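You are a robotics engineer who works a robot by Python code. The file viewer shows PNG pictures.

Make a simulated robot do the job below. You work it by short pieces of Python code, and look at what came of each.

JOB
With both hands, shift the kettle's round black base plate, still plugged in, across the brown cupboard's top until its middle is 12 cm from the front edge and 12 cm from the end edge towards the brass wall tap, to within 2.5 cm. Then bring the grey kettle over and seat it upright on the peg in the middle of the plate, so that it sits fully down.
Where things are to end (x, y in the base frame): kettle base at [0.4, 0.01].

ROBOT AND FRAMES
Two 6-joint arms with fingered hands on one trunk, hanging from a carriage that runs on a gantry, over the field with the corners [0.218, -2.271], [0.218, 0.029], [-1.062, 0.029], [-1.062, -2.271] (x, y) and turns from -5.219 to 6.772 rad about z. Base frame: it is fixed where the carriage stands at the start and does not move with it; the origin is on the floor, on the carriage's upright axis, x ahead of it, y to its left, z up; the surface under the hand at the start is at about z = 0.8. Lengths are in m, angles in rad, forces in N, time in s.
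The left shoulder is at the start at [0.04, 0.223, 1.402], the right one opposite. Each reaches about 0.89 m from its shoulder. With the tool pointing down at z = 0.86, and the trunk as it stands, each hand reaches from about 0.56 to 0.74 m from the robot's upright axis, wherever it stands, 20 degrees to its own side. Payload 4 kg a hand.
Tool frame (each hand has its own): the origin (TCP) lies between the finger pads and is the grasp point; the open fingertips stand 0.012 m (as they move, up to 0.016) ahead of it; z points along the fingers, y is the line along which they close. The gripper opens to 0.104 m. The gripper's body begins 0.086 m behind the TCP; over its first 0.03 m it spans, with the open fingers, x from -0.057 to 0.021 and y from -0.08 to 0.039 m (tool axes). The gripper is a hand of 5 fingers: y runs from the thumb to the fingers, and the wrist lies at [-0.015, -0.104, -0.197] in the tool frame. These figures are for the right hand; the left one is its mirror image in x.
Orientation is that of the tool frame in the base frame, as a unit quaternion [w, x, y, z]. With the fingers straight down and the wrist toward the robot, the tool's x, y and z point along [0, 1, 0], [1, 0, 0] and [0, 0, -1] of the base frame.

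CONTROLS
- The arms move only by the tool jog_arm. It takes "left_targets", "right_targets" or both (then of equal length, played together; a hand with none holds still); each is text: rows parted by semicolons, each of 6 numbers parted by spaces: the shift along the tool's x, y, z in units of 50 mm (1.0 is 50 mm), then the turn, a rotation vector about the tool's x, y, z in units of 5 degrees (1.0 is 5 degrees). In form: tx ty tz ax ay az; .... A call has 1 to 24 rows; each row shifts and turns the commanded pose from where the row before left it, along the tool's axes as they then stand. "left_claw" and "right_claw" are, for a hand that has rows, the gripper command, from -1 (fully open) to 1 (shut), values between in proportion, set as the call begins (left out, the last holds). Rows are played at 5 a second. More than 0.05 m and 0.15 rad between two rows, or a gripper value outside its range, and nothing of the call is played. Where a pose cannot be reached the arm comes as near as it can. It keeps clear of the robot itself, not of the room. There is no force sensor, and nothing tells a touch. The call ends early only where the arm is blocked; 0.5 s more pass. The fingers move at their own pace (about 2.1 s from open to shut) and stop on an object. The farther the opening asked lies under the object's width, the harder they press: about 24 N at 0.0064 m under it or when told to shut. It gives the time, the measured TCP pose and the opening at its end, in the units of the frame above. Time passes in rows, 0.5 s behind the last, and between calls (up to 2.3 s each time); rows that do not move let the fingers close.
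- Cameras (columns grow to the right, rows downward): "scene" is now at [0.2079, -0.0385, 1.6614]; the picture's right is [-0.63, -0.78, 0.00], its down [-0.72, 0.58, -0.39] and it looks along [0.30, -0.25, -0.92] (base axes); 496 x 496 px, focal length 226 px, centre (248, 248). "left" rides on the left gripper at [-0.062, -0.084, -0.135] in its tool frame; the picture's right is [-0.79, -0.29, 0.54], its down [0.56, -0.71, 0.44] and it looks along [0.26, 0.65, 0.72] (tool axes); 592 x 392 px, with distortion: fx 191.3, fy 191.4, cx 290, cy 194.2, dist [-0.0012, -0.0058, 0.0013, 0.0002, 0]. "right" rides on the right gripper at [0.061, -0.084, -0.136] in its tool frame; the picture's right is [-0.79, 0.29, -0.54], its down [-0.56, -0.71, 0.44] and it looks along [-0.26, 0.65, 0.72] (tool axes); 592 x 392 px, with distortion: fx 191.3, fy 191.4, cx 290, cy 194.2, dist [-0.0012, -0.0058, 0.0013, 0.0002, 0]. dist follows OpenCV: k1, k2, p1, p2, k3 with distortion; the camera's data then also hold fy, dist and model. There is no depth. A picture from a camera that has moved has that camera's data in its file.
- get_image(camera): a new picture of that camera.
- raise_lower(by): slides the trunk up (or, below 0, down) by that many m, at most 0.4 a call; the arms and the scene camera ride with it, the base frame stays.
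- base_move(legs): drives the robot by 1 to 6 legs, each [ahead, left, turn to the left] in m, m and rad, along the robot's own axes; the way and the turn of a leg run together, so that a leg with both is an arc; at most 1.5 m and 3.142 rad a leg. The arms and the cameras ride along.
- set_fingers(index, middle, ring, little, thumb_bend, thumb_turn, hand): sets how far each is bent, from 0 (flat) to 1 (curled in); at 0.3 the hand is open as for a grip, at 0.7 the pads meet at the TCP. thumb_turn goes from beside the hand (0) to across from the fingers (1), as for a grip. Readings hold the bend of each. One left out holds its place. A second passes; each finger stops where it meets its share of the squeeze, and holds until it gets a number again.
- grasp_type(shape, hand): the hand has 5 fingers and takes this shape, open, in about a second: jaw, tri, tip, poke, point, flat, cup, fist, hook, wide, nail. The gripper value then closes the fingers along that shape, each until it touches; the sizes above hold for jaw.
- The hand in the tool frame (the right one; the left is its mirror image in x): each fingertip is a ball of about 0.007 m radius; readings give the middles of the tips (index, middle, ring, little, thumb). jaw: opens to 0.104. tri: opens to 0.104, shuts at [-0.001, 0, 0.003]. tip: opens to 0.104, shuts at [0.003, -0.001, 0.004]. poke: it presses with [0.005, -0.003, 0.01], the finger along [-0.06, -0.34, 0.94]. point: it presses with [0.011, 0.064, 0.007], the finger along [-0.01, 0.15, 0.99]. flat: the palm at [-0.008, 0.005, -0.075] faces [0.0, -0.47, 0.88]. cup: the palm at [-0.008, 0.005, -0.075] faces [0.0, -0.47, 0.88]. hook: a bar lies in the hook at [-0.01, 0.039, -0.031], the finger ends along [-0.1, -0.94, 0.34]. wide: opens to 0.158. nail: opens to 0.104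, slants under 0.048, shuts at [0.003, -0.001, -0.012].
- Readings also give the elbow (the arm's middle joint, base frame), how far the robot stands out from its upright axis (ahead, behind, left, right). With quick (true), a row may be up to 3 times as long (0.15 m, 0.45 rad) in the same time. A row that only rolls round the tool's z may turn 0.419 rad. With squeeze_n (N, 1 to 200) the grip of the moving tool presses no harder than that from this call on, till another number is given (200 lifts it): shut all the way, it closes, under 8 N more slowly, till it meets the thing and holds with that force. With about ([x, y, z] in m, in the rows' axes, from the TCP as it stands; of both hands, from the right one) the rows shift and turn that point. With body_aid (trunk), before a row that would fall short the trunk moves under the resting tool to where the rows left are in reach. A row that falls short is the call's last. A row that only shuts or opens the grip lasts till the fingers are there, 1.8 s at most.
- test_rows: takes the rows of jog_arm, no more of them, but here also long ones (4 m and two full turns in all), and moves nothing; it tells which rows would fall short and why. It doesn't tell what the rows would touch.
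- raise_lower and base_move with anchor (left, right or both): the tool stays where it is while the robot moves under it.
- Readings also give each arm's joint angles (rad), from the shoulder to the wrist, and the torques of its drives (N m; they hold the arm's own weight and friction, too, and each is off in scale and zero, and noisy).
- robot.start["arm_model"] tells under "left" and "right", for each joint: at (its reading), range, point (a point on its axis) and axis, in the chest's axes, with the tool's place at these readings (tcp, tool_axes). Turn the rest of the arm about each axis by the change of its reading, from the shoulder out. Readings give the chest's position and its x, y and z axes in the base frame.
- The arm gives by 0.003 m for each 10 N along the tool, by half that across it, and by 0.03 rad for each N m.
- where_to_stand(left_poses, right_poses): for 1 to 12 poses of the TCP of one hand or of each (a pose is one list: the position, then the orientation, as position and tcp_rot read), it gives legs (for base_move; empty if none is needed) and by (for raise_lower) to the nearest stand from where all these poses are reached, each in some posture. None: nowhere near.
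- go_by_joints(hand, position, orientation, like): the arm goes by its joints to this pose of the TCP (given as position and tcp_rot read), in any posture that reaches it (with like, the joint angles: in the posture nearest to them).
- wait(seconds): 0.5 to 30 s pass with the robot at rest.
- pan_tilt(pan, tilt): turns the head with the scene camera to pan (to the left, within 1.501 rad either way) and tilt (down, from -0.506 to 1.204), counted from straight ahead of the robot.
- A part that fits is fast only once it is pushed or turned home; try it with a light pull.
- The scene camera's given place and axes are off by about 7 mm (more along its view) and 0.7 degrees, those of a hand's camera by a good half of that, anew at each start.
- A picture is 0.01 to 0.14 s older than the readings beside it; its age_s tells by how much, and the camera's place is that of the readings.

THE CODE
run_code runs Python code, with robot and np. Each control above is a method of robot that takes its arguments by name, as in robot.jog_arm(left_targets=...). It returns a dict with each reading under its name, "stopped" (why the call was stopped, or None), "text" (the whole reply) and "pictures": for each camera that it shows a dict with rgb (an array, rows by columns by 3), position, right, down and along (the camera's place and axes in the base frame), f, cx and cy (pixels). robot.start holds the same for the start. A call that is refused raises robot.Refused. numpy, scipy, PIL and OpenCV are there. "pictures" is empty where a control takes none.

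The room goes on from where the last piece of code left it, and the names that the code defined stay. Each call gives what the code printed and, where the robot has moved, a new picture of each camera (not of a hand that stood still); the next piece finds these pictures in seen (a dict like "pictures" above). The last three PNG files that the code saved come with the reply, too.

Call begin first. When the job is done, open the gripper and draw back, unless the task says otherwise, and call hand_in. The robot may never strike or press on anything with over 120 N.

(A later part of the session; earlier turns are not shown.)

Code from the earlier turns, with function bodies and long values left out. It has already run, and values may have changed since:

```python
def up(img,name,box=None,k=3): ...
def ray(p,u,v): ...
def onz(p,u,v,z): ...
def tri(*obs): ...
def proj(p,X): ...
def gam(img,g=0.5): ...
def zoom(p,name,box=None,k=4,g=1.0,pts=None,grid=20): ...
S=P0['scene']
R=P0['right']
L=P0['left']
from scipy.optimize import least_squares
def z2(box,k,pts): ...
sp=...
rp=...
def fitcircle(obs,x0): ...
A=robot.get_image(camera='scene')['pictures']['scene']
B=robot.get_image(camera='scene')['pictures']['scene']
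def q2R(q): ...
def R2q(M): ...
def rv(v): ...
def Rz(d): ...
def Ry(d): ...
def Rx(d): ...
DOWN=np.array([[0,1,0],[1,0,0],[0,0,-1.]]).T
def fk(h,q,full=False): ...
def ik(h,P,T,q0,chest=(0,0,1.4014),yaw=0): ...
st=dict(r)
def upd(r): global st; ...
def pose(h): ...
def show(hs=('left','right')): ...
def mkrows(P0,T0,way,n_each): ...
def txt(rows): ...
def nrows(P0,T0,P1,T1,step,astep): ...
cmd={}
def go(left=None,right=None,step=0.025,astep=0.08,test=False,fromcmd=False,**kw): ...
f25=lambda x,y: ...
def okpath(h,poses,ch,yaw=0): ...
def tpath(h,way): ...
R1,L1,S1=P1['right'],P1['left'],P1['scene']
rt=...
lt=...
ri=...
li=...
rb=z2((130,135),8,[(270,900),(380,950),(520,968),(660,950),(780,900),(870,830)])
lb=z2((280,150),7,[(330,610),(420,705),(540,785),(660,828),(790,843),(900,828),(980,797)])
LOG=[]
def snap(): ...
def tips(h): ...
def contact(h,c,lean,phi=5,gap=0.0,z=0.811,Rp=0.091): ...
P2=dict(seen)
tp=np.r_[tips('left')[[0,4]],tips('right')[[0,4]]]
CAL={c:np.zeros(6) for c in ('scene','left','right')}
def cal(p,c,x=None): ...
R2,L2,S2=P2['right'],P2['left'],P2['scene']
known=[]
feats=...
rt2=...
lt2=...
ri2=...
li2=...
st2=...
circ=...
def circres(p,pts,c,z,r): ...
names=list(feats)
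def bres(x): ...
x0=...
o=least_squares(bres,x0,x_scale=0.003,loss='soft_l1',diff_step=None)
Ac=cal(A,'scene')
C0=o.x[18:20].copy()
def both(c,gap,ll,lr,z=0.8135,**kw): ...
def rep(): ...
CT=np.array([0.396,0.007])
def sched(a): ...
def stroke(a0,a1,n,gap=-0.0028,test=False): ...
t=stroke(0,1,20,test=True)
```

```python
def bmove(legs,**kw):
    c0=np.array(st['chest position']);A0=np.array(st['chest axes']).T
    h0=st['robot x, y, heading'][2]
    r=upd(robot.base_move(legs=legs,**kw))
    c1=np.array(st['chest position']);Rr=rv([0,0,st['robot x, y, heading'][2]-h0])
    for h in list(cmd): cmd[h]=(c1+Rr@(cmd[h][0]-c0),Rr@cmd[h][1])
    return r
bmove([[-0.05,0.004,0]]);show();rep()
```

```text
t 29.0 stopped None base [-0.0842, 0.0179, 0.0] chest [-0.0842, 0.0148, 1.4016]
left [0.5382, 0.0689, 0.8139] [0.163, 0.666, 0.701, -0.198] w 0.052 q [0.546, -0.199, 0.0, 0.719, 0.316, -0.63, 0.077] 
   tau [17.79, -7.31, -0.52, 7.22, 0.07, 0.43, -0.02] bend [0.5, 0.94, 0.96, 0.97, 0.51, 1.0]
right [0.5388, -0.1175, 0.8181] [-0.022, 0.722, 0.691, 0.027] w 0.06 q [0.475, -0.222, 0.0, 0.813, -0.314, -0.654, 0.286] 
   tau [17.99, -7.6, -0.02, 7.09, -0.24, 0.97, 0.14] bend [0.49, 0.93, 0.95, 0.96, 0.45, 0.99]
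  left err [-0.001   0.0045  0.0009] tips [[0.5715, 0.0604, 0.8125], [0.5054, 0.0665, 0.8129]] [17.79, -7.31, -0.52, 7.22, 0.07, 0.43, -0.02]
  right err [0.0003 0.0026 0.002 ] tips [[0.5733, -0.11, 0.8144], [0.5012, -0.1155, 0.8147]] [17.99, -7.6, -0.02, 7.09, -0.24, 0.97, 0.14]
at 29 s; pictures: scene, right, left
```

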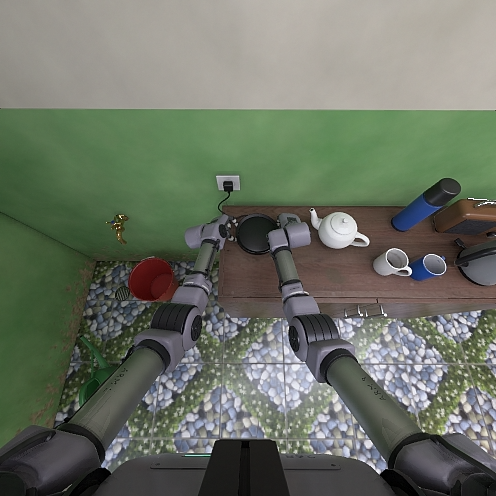

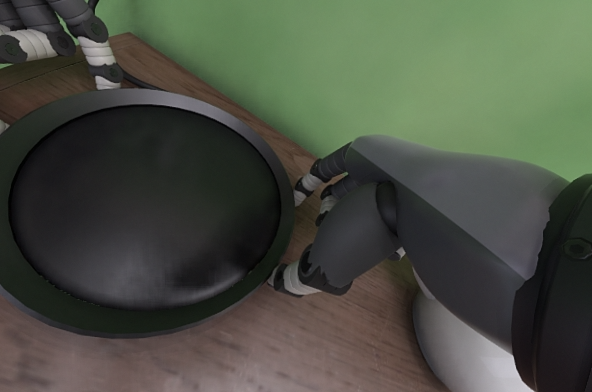

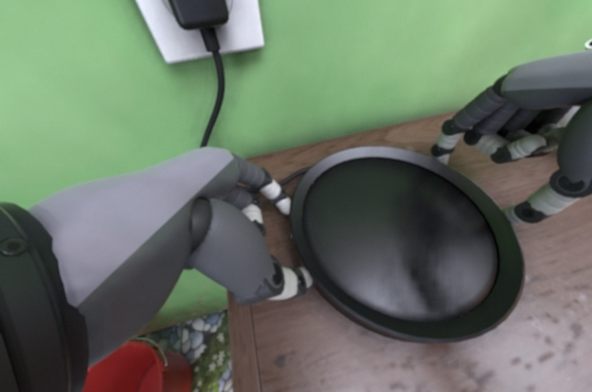

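```python
c1=np.array(st['chest position'])
for h in list(cmd): cmd[h]=(c1+rv([0,0,.003])@(cmd[h][0]-c1),rv([0,0,.003])@cmd[h][1])
def bmove(legs,**kw):
    c0=np.array(st['chest position'])
    r=upd(robot.base_move(legs=legs,**kw))
    c1=np.array(st['chest position']);Rr=rv([0,0,sum(l[2] for l in legs)])
    if 'anchor' not in kw:
        for h in list(cmd): cmd[h]=(c1+Rr@(cmd[h][0]-c0),Rr@cmd[h][1])
    return r
bmove([[-0.07,0.008,0]]);show();rep();print(st['chest axes'])
```

```text
t 30.4 stopped None base [-0.1513, 0.0221, -0.002] chest [-0.1532, 0.0236, 1.4022]
left [0.4705, 0.0777, 0.8137] [0.165, 0.665, 0.702, -0.197] w 0.0511 q [0.546, -0.199, 0.0, 0.719, 0.314, -0.628, 0.08] 
   tau [17.4, -7.37, -0.24, 7.39, 0.22, 0.2, -0.08] bend [0.5, 0.94, 0.96, 0.96, 0.51, 1.0]
right [0.4705, -0.1086, 0.8183] [-0.022, 0.722, 0.692, 0.026] w 0.0542 q [0.475, -0.222, 0.0, 0.812, -0.312, -0.654, 0.284] 
   tau [18.21, -7.42, -0.09, 7.34, -0.31, 1.19, 0.17] bend [0.5, 0.93, 0.95, 0.96, 0.49, 1.0]
  left err [0.0005 0.0026 0.0001] tips [[0.5038, 0.0693, 0.8124], [0.4384, 0.0751, 0.8121]] [17.4, -7.37, -0.24, 7.39, 0.22, 0.2, -0.08]
  right err [0.0006 0.0009 0.0016] tips [[0.5046, -0.1001, 0.815], [0.4356, -0.1068, 0.8151]] [18.21, -7.42, -0.09, 7.34, -0.31, 1.19, 0.17]
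[[1.0, 0.0001, 0.0001], [-0.0001, 1.0, 0.0], [-0.0001, 0.0, 1.0]]
at 30 s; pictures: scene, right, left
```

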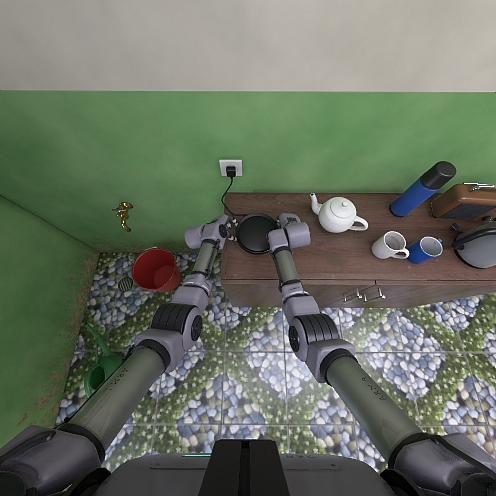

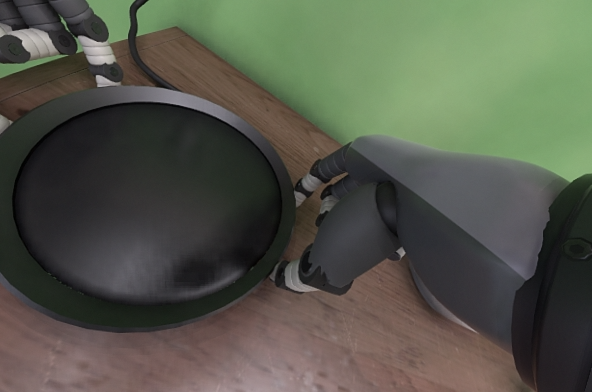

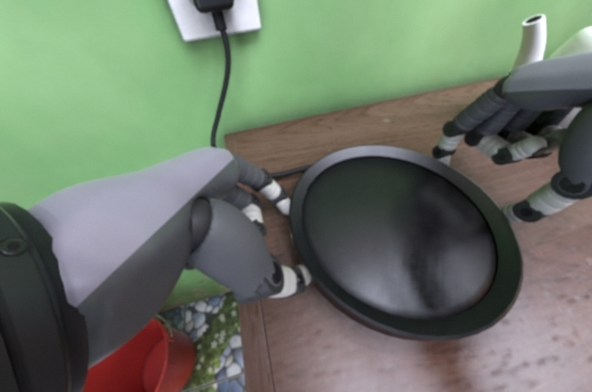

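```python
Cn=C0+(np.array(st['chest position'])[:2]-np.array([-0.0348,0.0128]));print(Cn)
c1_=np.array([Cn[0],0.005])
t=both(c1_,-0.0028,30,15,test=True,fromcmd=True);print(t.split('\n')[0]);assert 'short' not in t
both(c1_,-0.0028,30,15,step=0.003,astep=0.02,fromcmd=True);rep()
bmove([[CT[0]-Cn[0],0.0,0]]);show();rep()
```

```text
[ 0.462  -0.0177]
every row is in reach
  left err [-0.0014  0.0036 -0.0004] tips [[0.5019, 0.0934, 0.8118], [0.4374, 0.0994, 0.8128]] [17.81, -6.1, -0.53, 7.36, 0.3, 0.18, -0.04]
  right err [-0.0016 -0.0003  0.0004] tips [[0.5028, -0.0789, 0.8138], [0.4333, -0.0853, 0.8141]] [19.45, -6.81, -0.01, 7.44, -0.09, 1.07, 0.17]
t 34.5 stopped None base [-0.2143, 0.0226, 0.005] chest [-0.2184, 0.0249, 1.4022]
left [0.4044, 0.1002, 0.8143] [0.163, 0.665, 0.702, -0.197] w 0.0585 q [0.534, -0.162, 0.0, 0.759, 0.361, -0.665, 0.051] 
   tau [17.73, -5.79, -0.37, 7.47, 0.15, 0.19, -0.06] bend [0.48, 0.93, 0.95, 0.96, 0.48, 1.0]
right [0.4055, -0.0858, 0.8165] [-0.097, 0.715, 0.687, 0.089] w 0.0544 q [0.487, -0.197, 0.0, 0.827, -0.014, -0.665, 0.171] 
   tau [19.48, -6.97, 0.0, 7.69, -0.14, 1.02, 0.07] bend [0.5, 0.93, 0.95, 0.96, 0.5, 0.99]
  left err [-0.0009  0.0014  0.0003] tips [[0.4396, 0.0915, 0.812], [0.3699, 0.0973, 0.8139]] [17.73, -5.79, -0.37, 7.47, 0.15, 0.19, -0.06]
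  right err [ 0.0003 -0.      0.0004] tips [[0.4387, -0.0778, 0.8142], [0.3707, -0.0832, 0.8143]] [19.48, -6.97, 0.0, 7.69, -0.14, 1.02, 0.07]
at 34 s; pictures: scene, right, left
```

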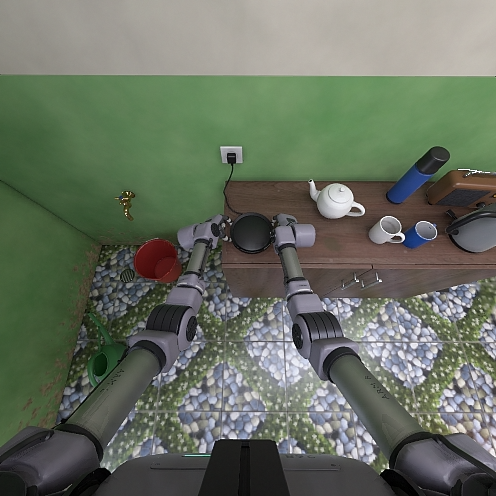

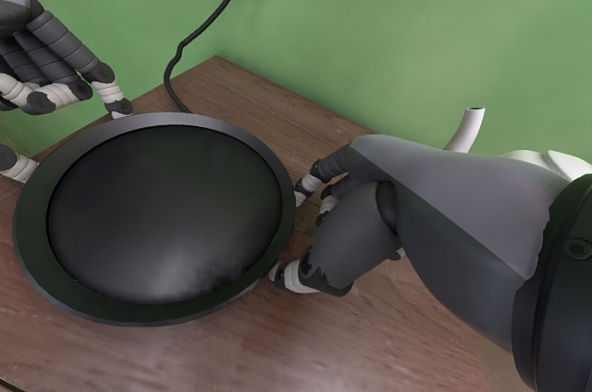

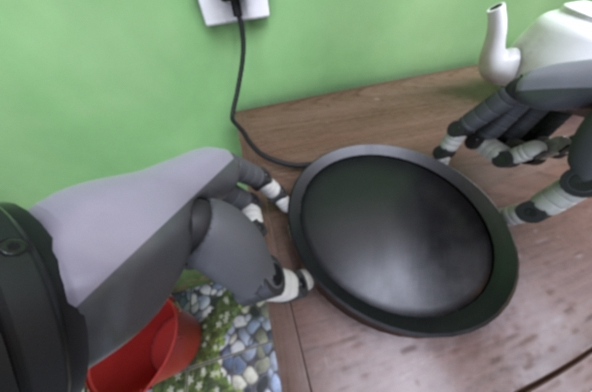

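```python
c2=np.array([0.3968,0.0063])
both(c2,0.012,30,15,step=0.003,fromcmd=True);rep()
l=(cmd['left'][0]+[0,0.03,0.09],cmd['left'][1]);rr=(cmd['right'][0]+[0,-0.03,0.09],cmd['right'][1])
t=go(left=l,right=rr,test=True);print(t.split('\n')[0]);assert 'short' not in t
go(left=l,right=rr,step=0.015)
P3=snap()
def ring(c,z,r,n=48):
    th=np.linspace(0,2*np.pi,n,endpoint=False);return np.c_[c[0]+r*np.cos(th),c[1]+r*np.sin(th),np.full(n,z)]
for c,n in (('left','a.png'),('right','b.png'),('scene','c.png')):
    p=cal(P3[c],c);pts=np.r_[ring(c2,0.8235,0.09),ring(c2,0.8167,0.079)];uv=proj(p,pts)
    box=np.r_[uv.min(0)-25,uv.max(0)+25];zoom(p,n,box,6 if c!='scene' else 10,0.6,pts=pts);print(box.astype(int))
```

```text
left err [-0.0016 -0.001   0.0013] tips [[0.4378, 0.1042, 0.8146], [0.37, 0.1098, 0.8149]] [17.98, -2.15, -0.45, 7.5, -0.37, 0.68, -0.1]
  right err [0.0021 0.0005 0.0028] tips [[0.4414, -0.0921, 0.8167], [0.3727, -0.0982, 0.8161]] [18.05, -2.76, 0.01, 7.41, -0.58, 0.64, -0.13]
every row is in reach
[301 163 511 357]
[ 13 134 263 341]
[204 188 298 278]
at 38 s; pictures: scene, right, left, a.png, b.png, c.png
```

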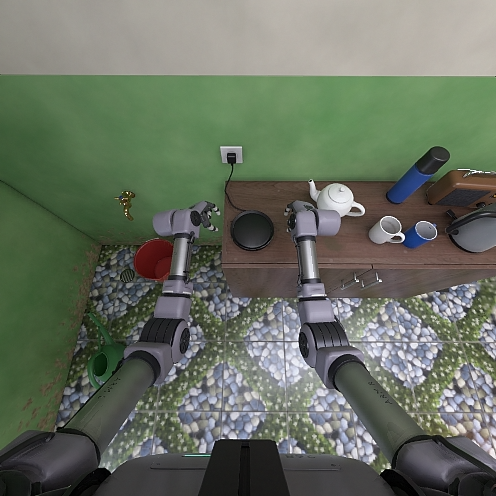

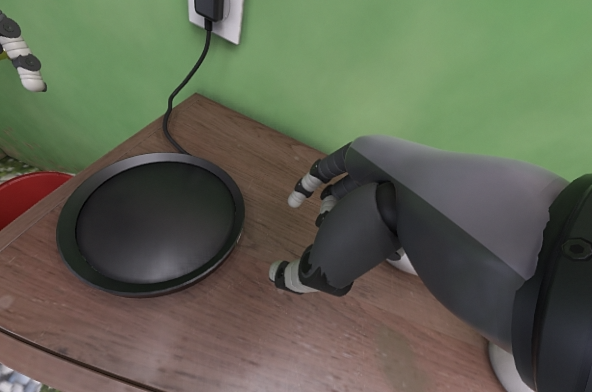

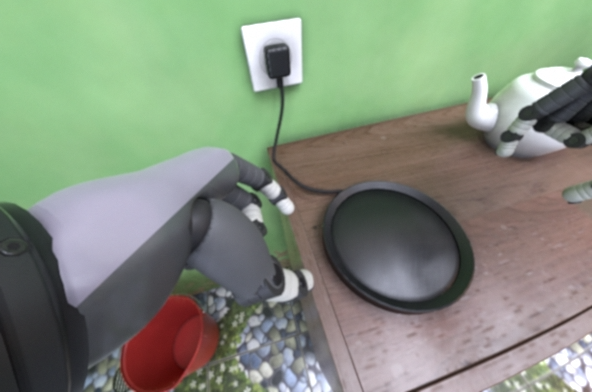

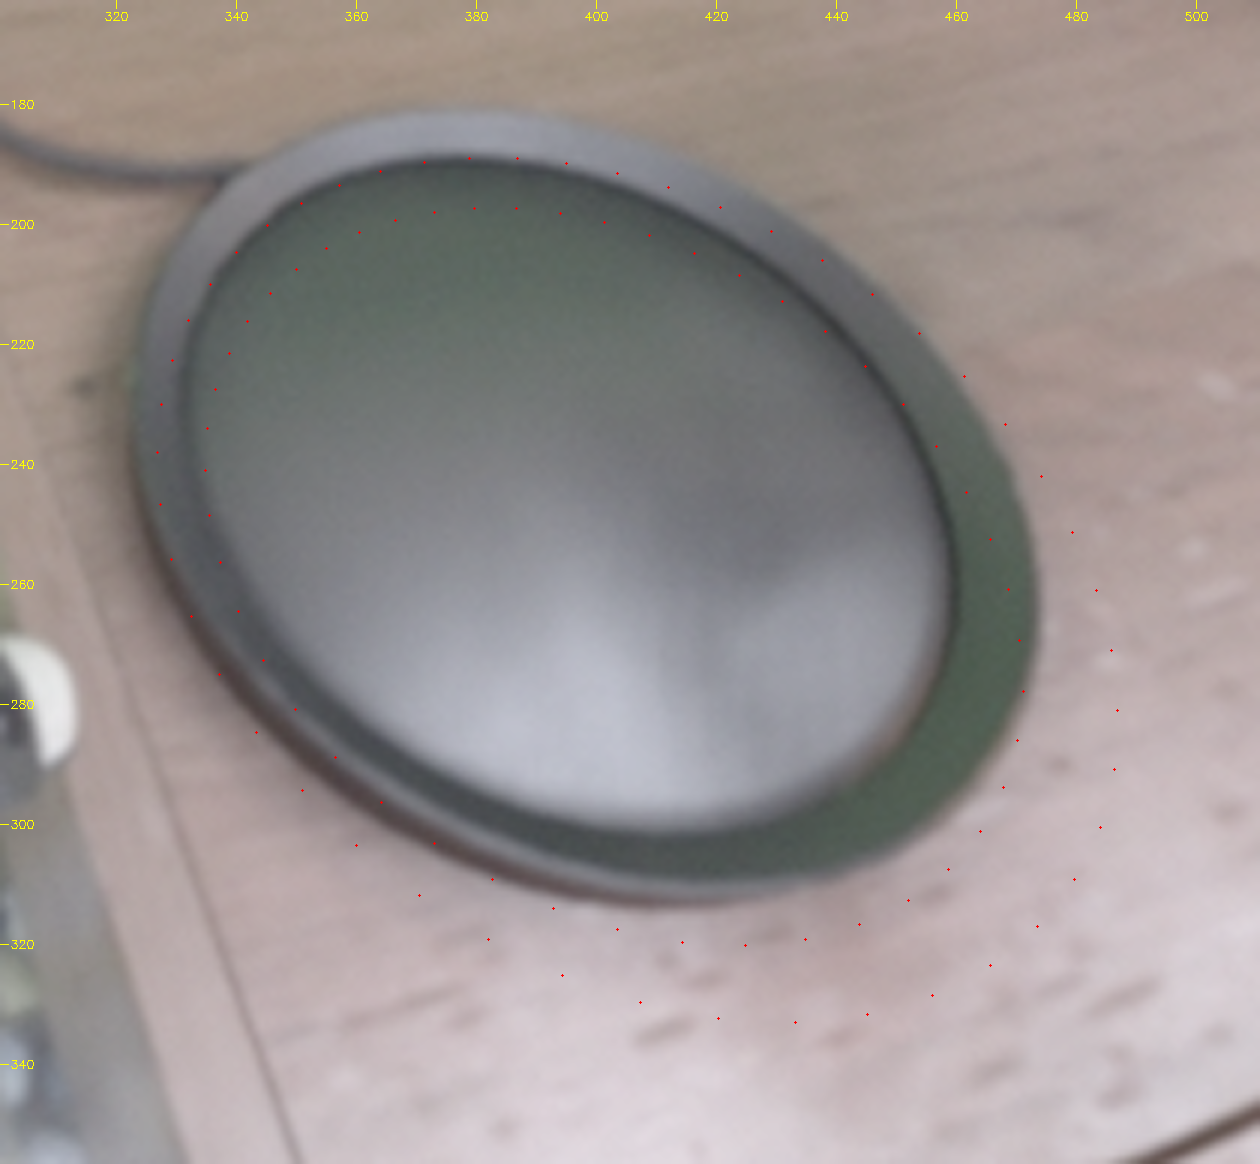

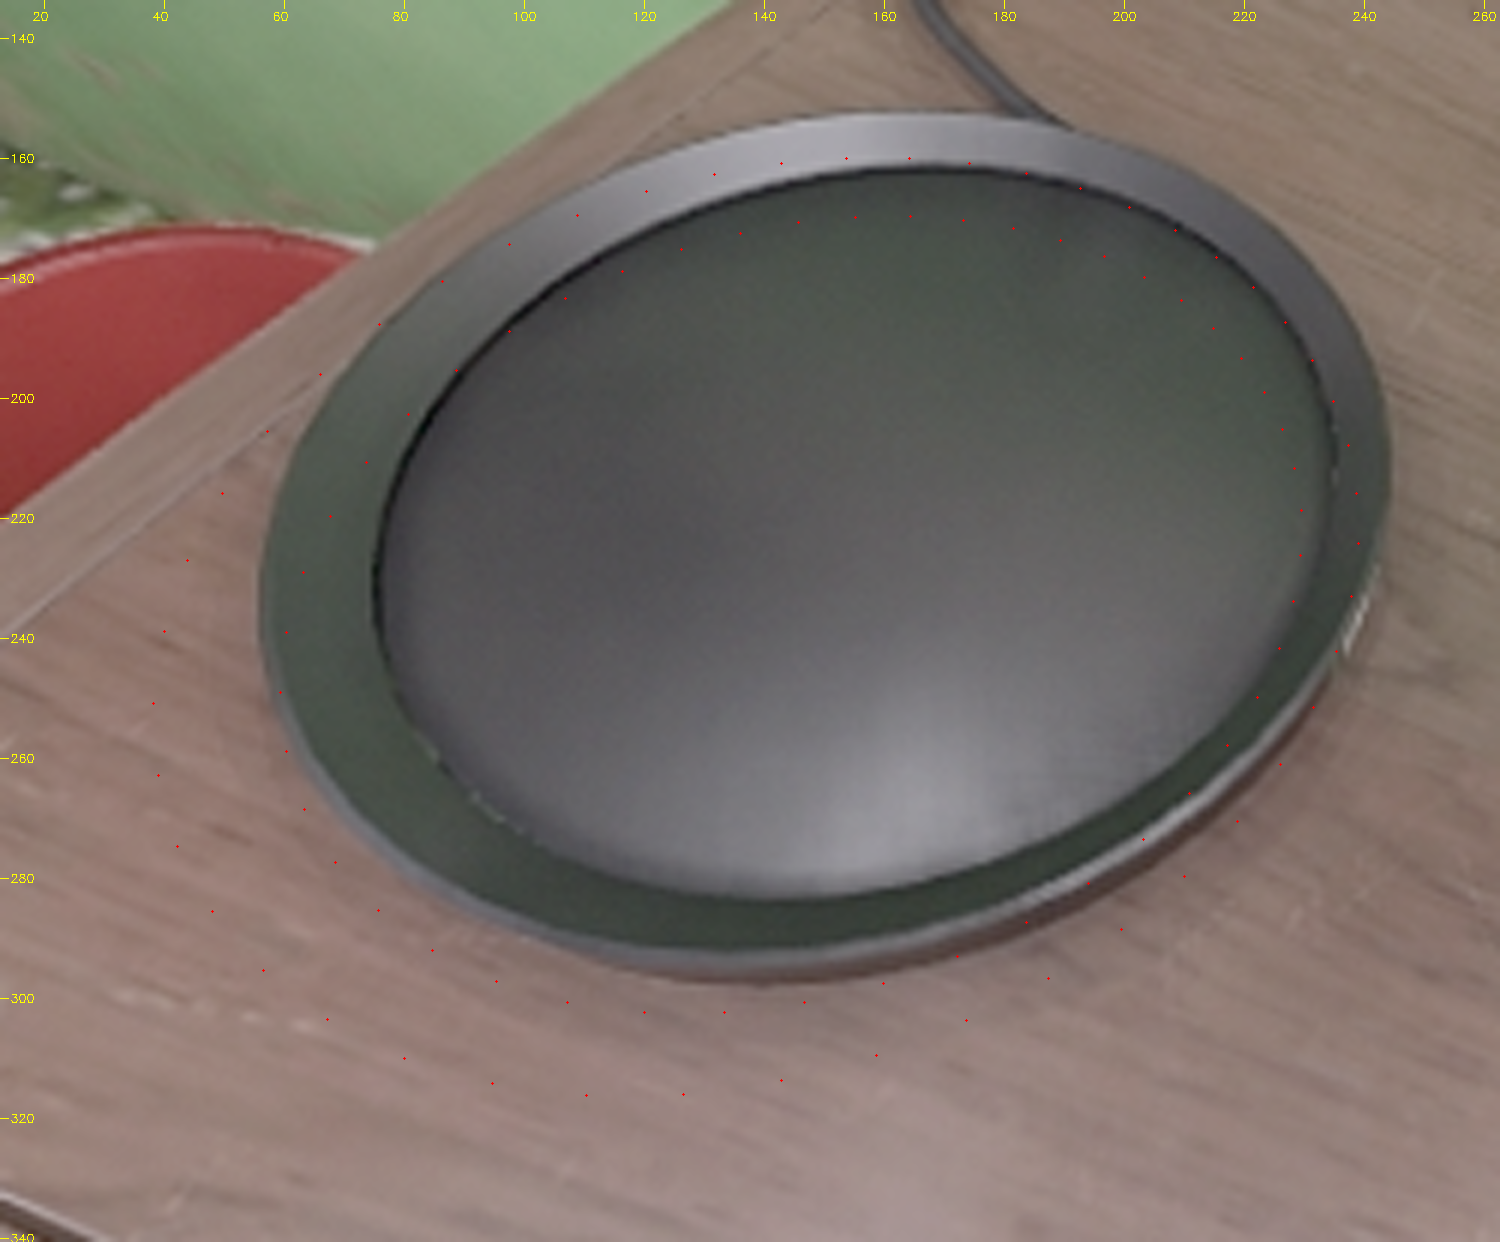

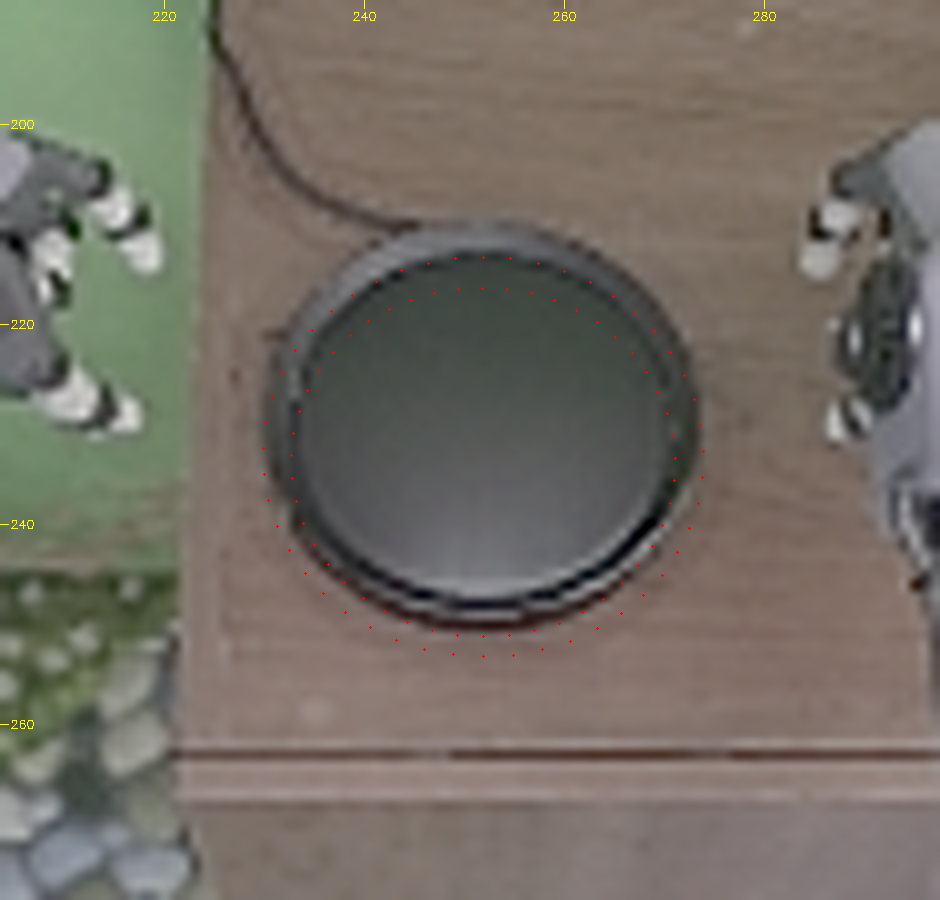

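```python
from scipy.ndimage import map_coordinates,gaussian_filter
def fitplate(pics,c,cams=('left','right','scene'),w=0.02):
    # inner dark ring + outer edge, grid search on centre
    G={k:gaussian_filter(pics[k]['rgb'].astype(float).mean(2),0.7) for k in cams};out={}
    for k in cams:
        p=cal(pics[k],k);im=np.sqrt(G[k])
        def sc(x):
            f=lambda r,z:map_coordinates(im,proj(p,ring(x,z,r,90))[:,::-1].T,order=1,mode='nearest')
            d=0.002 if k!='scene' else 0.005
            return np.clip(f(0.09+d,0.8235)-f(0.09-d,0.8235),-2,2).mean()+0.5*np.clip(f(0.079+d,0.8167)+f(0.079-d,0.8167)-2*f(0.079,0.8167),-2,2).mean()
        b=np.array(c,float)
        for stp,n in ((0.002,int(w/0.002)),(0.0005,4)):
            cand=[b+np.array([i,j])*stp for i in range(-n,n+1) for j in range(-n,n+1)];b=max(cand,key=sc)
        out[k]=b.round(4)
    return out
print(fitplate(P3,(0.41,0.006)))
upd(robot.wait(seconds=10));P4=snap();print(fitplate(P4,(0.41,0.006)))
zoom(P4['right'],'a.png',(130,0,280,180),6,0.7);zoom(P4['left'],'b.png',(225,10,380,215),6,0.7)
zoom(P4['scene'],'c.png',(200,135,290,275),8,0.7,grid=10)
```

```text
{'left': array([0.4125, 0.0085]), 'right': array([0.416 , 0.0085]), 'scene': array([0.402, 0.006])}
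{'left': array([0.4135, 0.0105]), 'right': array([0.416 , 0.0085]), 'scene': array([0.402, 0.006])}
at 48 s; pictures: scene, a.png, b.png, c.png
```

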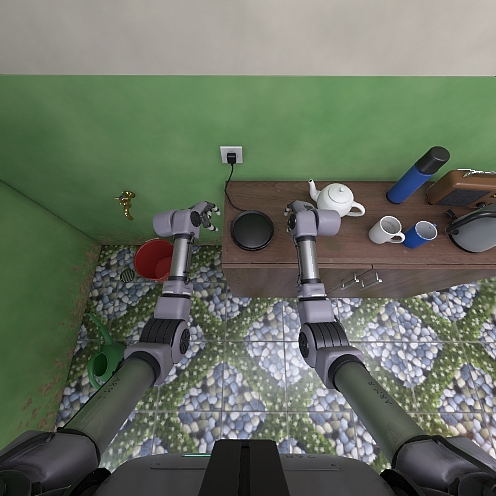

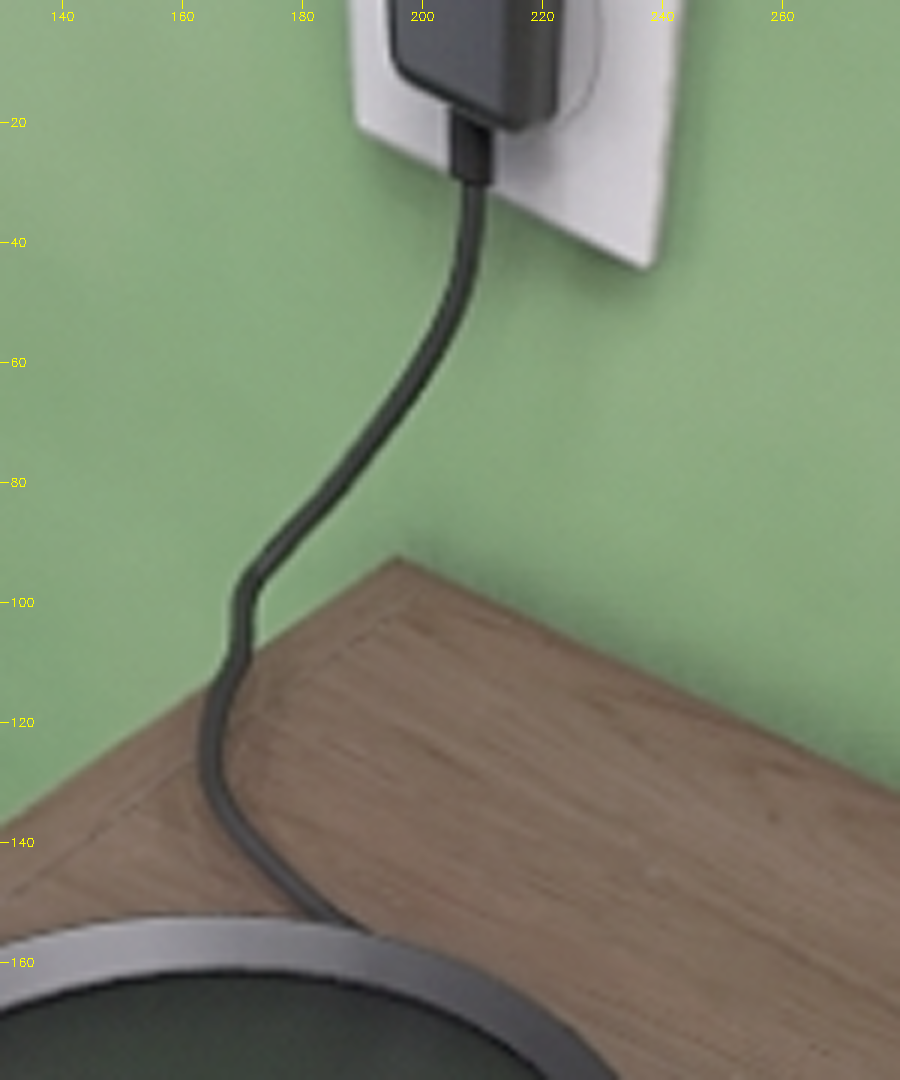

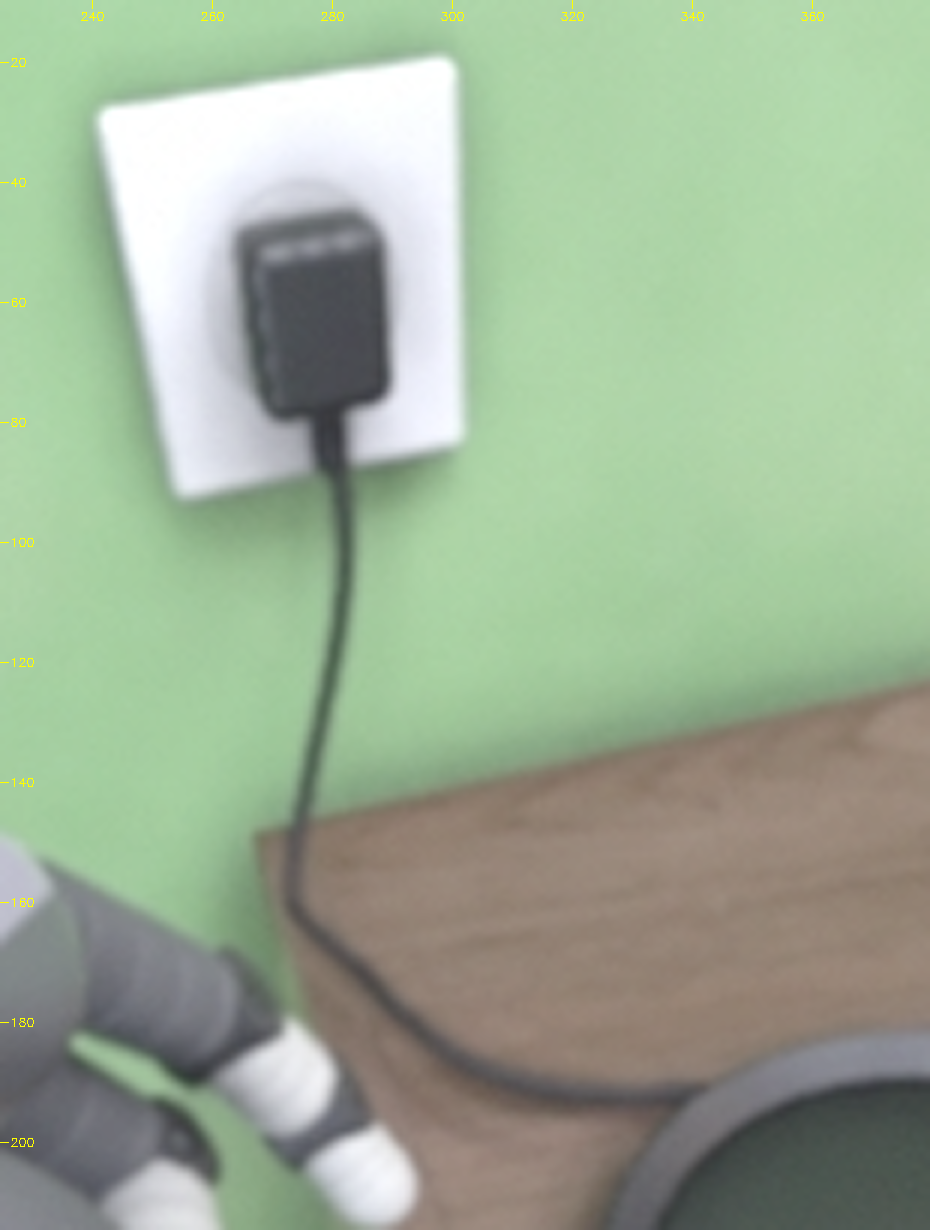

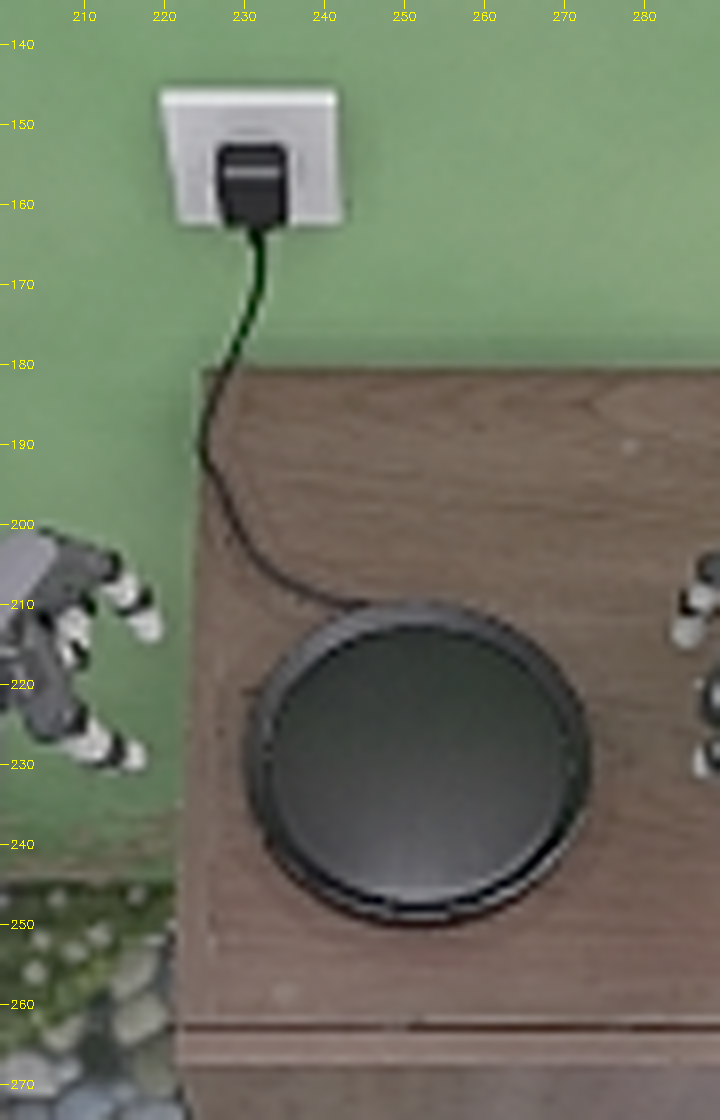

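```python
c3=np.array([0.413,0.008]);FT={h:st[h+'_fingertips'] for h in ('left','right')}
for c,g in ((c3,0.012),(CT,-0.003)):
    t=both(c,g,34,22,test=True);print(t.split('\n')[0]);assert 'short' not in t
both(c3,0.012,34,22,z=0.835,step=0.015);both(c3,0.010,34,22,step=0.006,fromcmd=True)
both(c3,0.002,34,22,step=0.003,fromcmd=True);rep()
both(c3,-0.002,34,22,step=0.002,fromcmd=True);rep();Pa=snap();print(fitplate(Pa,c3,('left','right'),0.012))
both(CT,-0.002,34,22,step=0.002,fromcmd=True);rep();Pb=snap();print(fitplate(Pb,CT,('left','right'),0.012))
for g in (0.0,0.002,0.005,0.012):
    both(CT,g,34,22,step=0.001 if g<0.006 else 0.003,fromcmd=True);Pc=snap();print(g,fitplate(Pc,CT,('left','right'),0.02))
```

```text
every row is in reach
every row is in reach
  left err [-0.0011  0.0003  0.0011] tips [[0.4539, 0.0973, 0.8146], [0.3861, 0.1032, 0.8147]] [19.56, -2.08, -0.19, 7.23, -0.33, 0.61, -0.02]
  right err [ 0.0014 -0.0011 -0.    ] tips [[0.4568, -0.082, 0.8134], [0.3881, -0.0878, 0.8136]] [18.82, -2.47, -0.1, 7.14, -0.59, 0.61, -0.09]
  left err [-0.0002  0.0013  0.0005] tips [[0.4544, 0.0943, 0.814], [0.3866, 0.1002, 0.8141]] [18.67, -3.34, -0.54, 7.68, -0.13, 0.41, -0.02]
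  right err [ 0.001  -0.002  -0.0009] tips [[0.4561, -0.0789, 0.8125], [0.3874, -0.0847, 0.8127]] [19.48, -4.59, 0.0, 7.17, -0.33, 0.63, -0.04]
{'left': array([0.415, 0.009]), 'right': array([0.4135, 0.006 ])}
  left err [-0.0006 -0.0001  0.0012] tips [[0.438, 0.0915, 0.8148], [0.3692, 0.0978, 0.8148]] [17.12, -3.66, -0.52, 7.61, 0.07, 0.37, -0.09]
  right err [ 0.0004 -0.0017 -0.0003] tips [[0.4385, -0.0797, 0.813], [0.3698, -0.0853, 0.8134]] [17.06, -4.18, -0.01, 6.98, -0.18, 0.32, -0.13]
{'left': array([0.4035, 0.0115]), 'right': array([0.404 , 0.0085])}
0.0 {'left': array([0.403 , 0.0125]), 'right': array([0.4035, 0.009 ])}
0.002 {'left': array([0.403, 0.012]), 'right': array([0.402, 0.008])}
0.005 {'left': array([0.4025, 0.0125]), 'right': array([0.4005, 0.0075])}
0.012 {'left': array([0.402, 0.013]), 'right': array([0.4025, 0.0085])}
at 59 s; pictures: scene, right, left
```

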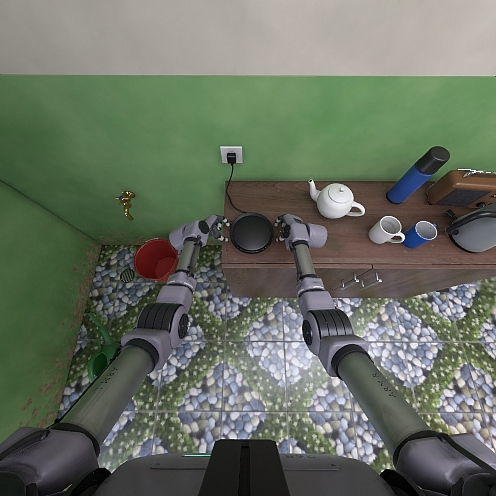

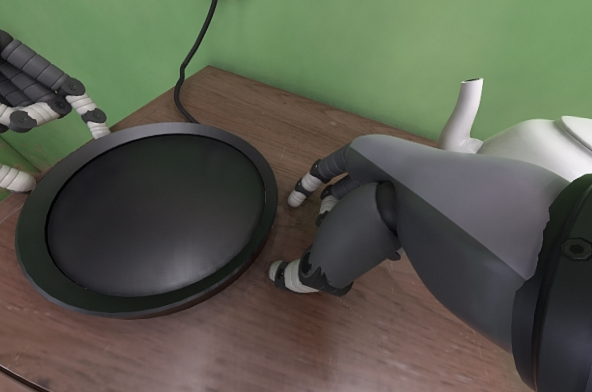

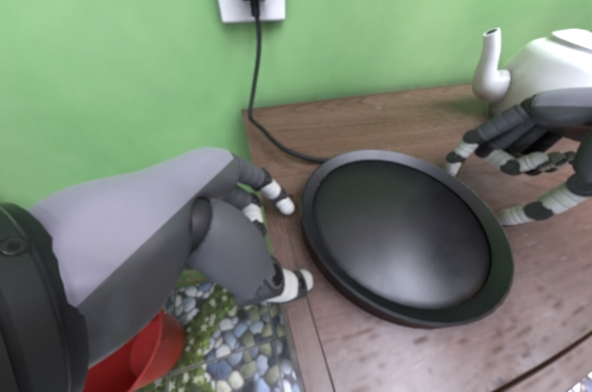

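```python
l=(cmd['left'][0]+[0,0.03,0.09],cmd['left'][1]);rr=(cmd['right'][0]+[0,-0.02,0.09],cmd['right'][1])
go(left=l,right=rr,step=0.012,fromcmd=True)
P5=snap();print(fitplate(P5,CT,('left','right'),0.016))
l=([0.36,0.25,1.05],Rx(-15)@DOWN);rr=([0.36,-0.22,1.12],Rx(10)@DOWN)
t=go(left=l,right=rr,test=True);print(t.split('\n')[0])
if 'short' not in t: go(left=l,right=rr)
upd(robot.pan_tilt(pan=-0.8,tilt=0.9));show()
K0=snap();zoom(K0['scene'],'a.png',(200,140,380,320),6,0.7)
```

```text
{'left': array([0.4035, 0.013 ]), 'right': array([0.406 , 0.0105])}
every row is in reach
t 64.7 stopped None base [-0.2145, 0.0226, 0.005] chest [-0.2185, 0.0249, 1.4022]
left [0.3613, 0.2496, 1.0508] [0.091, 0.701, 0.702, -0.093] w 0.055 q [0.386, 0.024, 0.0, 1.796, 0.23, -1.522, 0.155] 
   tau [15.51, 0.72, -0.51, 7.64, -0.51, 0.77, -0.09] bend [0.5, 0.93, 0.95, 0.96, 0.49, 1.0]
right [0.3614, -0.2189, 1.1225] [-0.06, 0.706, 0.703, 0.061] w 0.0548 q [0.506, 0.019, 0.0, 1.876, 0.152, -1.724, 0.134] 
   tau [17.34, 1.03, -0.06, 6.2, -0.45, 0.71, -0.1] bend [0.49, 0.93, 0.95, 0.96, 0.5, 1.0]
at 65 s; pictures: scene, right, left, a.png
```

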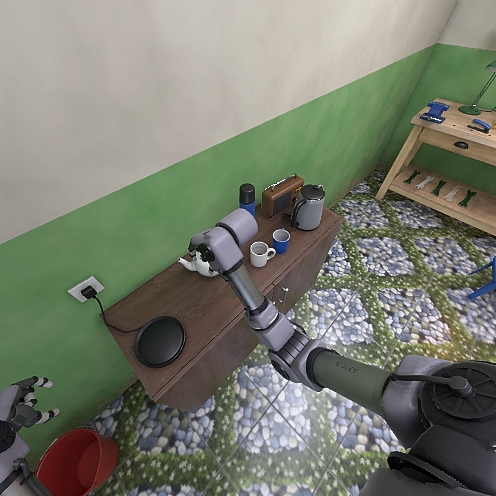

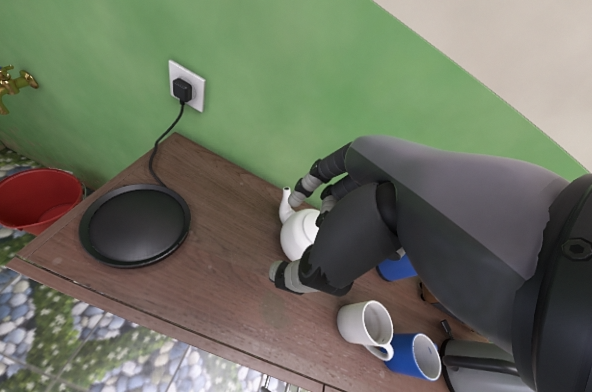

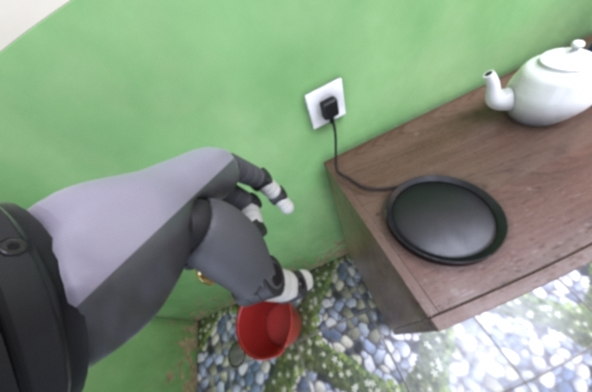

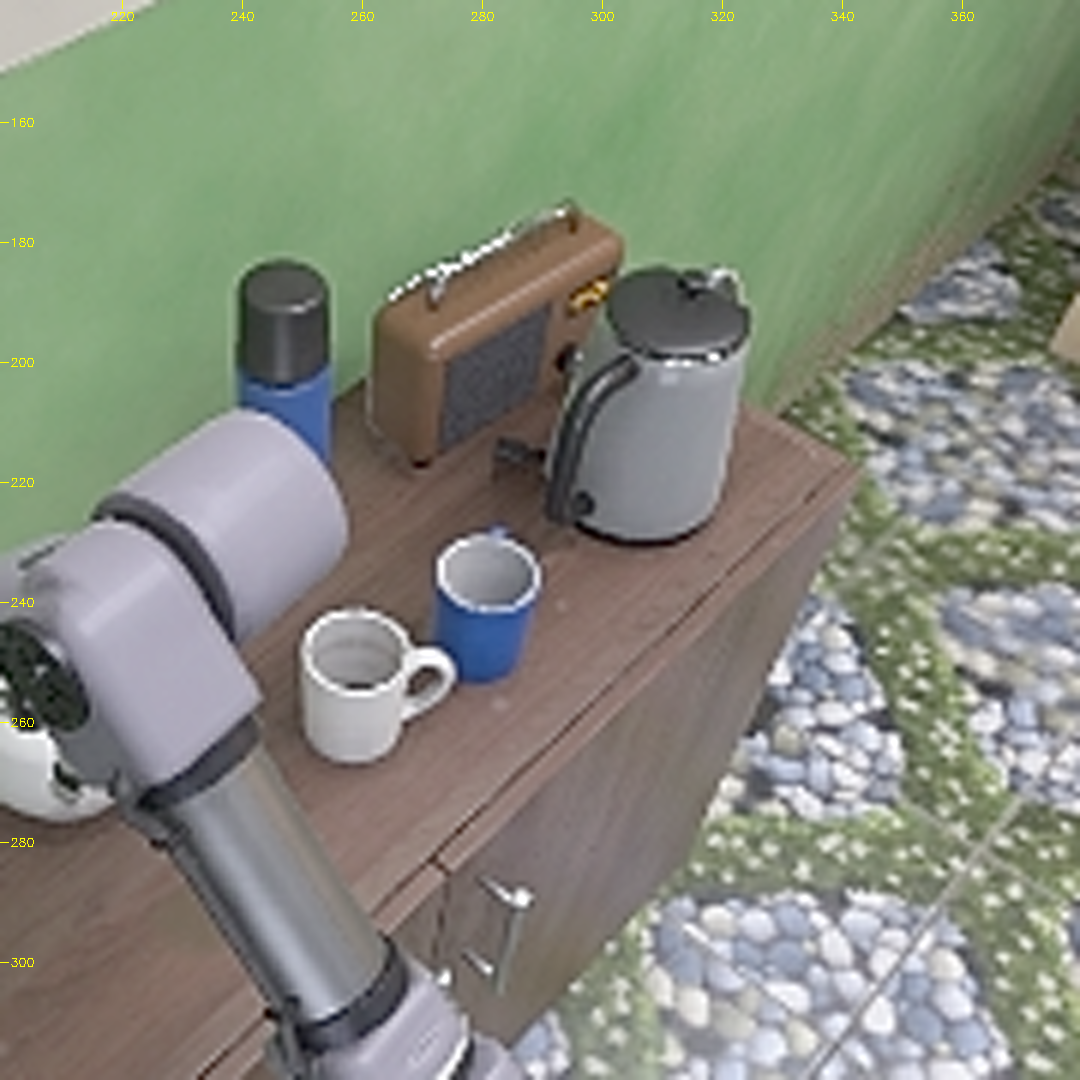

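```python
l=([0.30,0.27,1.16],Rx(-10)@DOWN);rr=([0.30,-0.24,1.16],Rx(10)@DOWN)
t=go(left=l,right=rr,test=True);print(t.split('\n')[0]);assert 'short' not in t
go(left=l,right=rr,left_claw=-1,right_claw=-1)
upd(robot.pan_tilt(pan=-0.2,tilt=1.1))
bmove([[-0.03,-0.45,0]]);K1=snap()
bmove([[0,-0.40,0]]);K2=snap();show()
zoom(K1['scene'],'a.png',(200,150,400,310),6,0.7)
zoom(K2['scene'],'b.png',(130,150,330,310),6,0.7)
zoom(K2['right'],'c.png',(0,60,300,392),4,0.7)
```

```text
every row is in reach
t 73.9 stopped None base [-0.2424, -0.8248, 0.003] chest [-0.2487, -0.824, 1.4022]
left [0.2669, -0.5784, 1.1577] [0.062, 0.704, 0.705, -0.059] w 0.096 q [0.449, 0.051, 0.0, 2.147, 0.201, -1.93, 0.187] 
   tau [14.47, 1.39, -0.21, 5.9, -0.3, 0.8, -0.05] bend [0.31, 0.93, 0.95, 0.96, 0.33, 0.98]
right [0.2699, -1.0873, 1.1578] [-0.063, 0.703, 0.706, 0.062] w 0.1019 q [0.438, 0.145, 0.0, 2.149, 0.298, -1.913, 0.239] 
   tau [15.33, 2.13, -0.08, 5.03, -0.5, 0.66, -0.14] bend [0.31, 0.93, 0.95, 0.96, 0.3, 0.98]
at 74 s; pictures: scene, right, left, a.png, b.png, c.png
```

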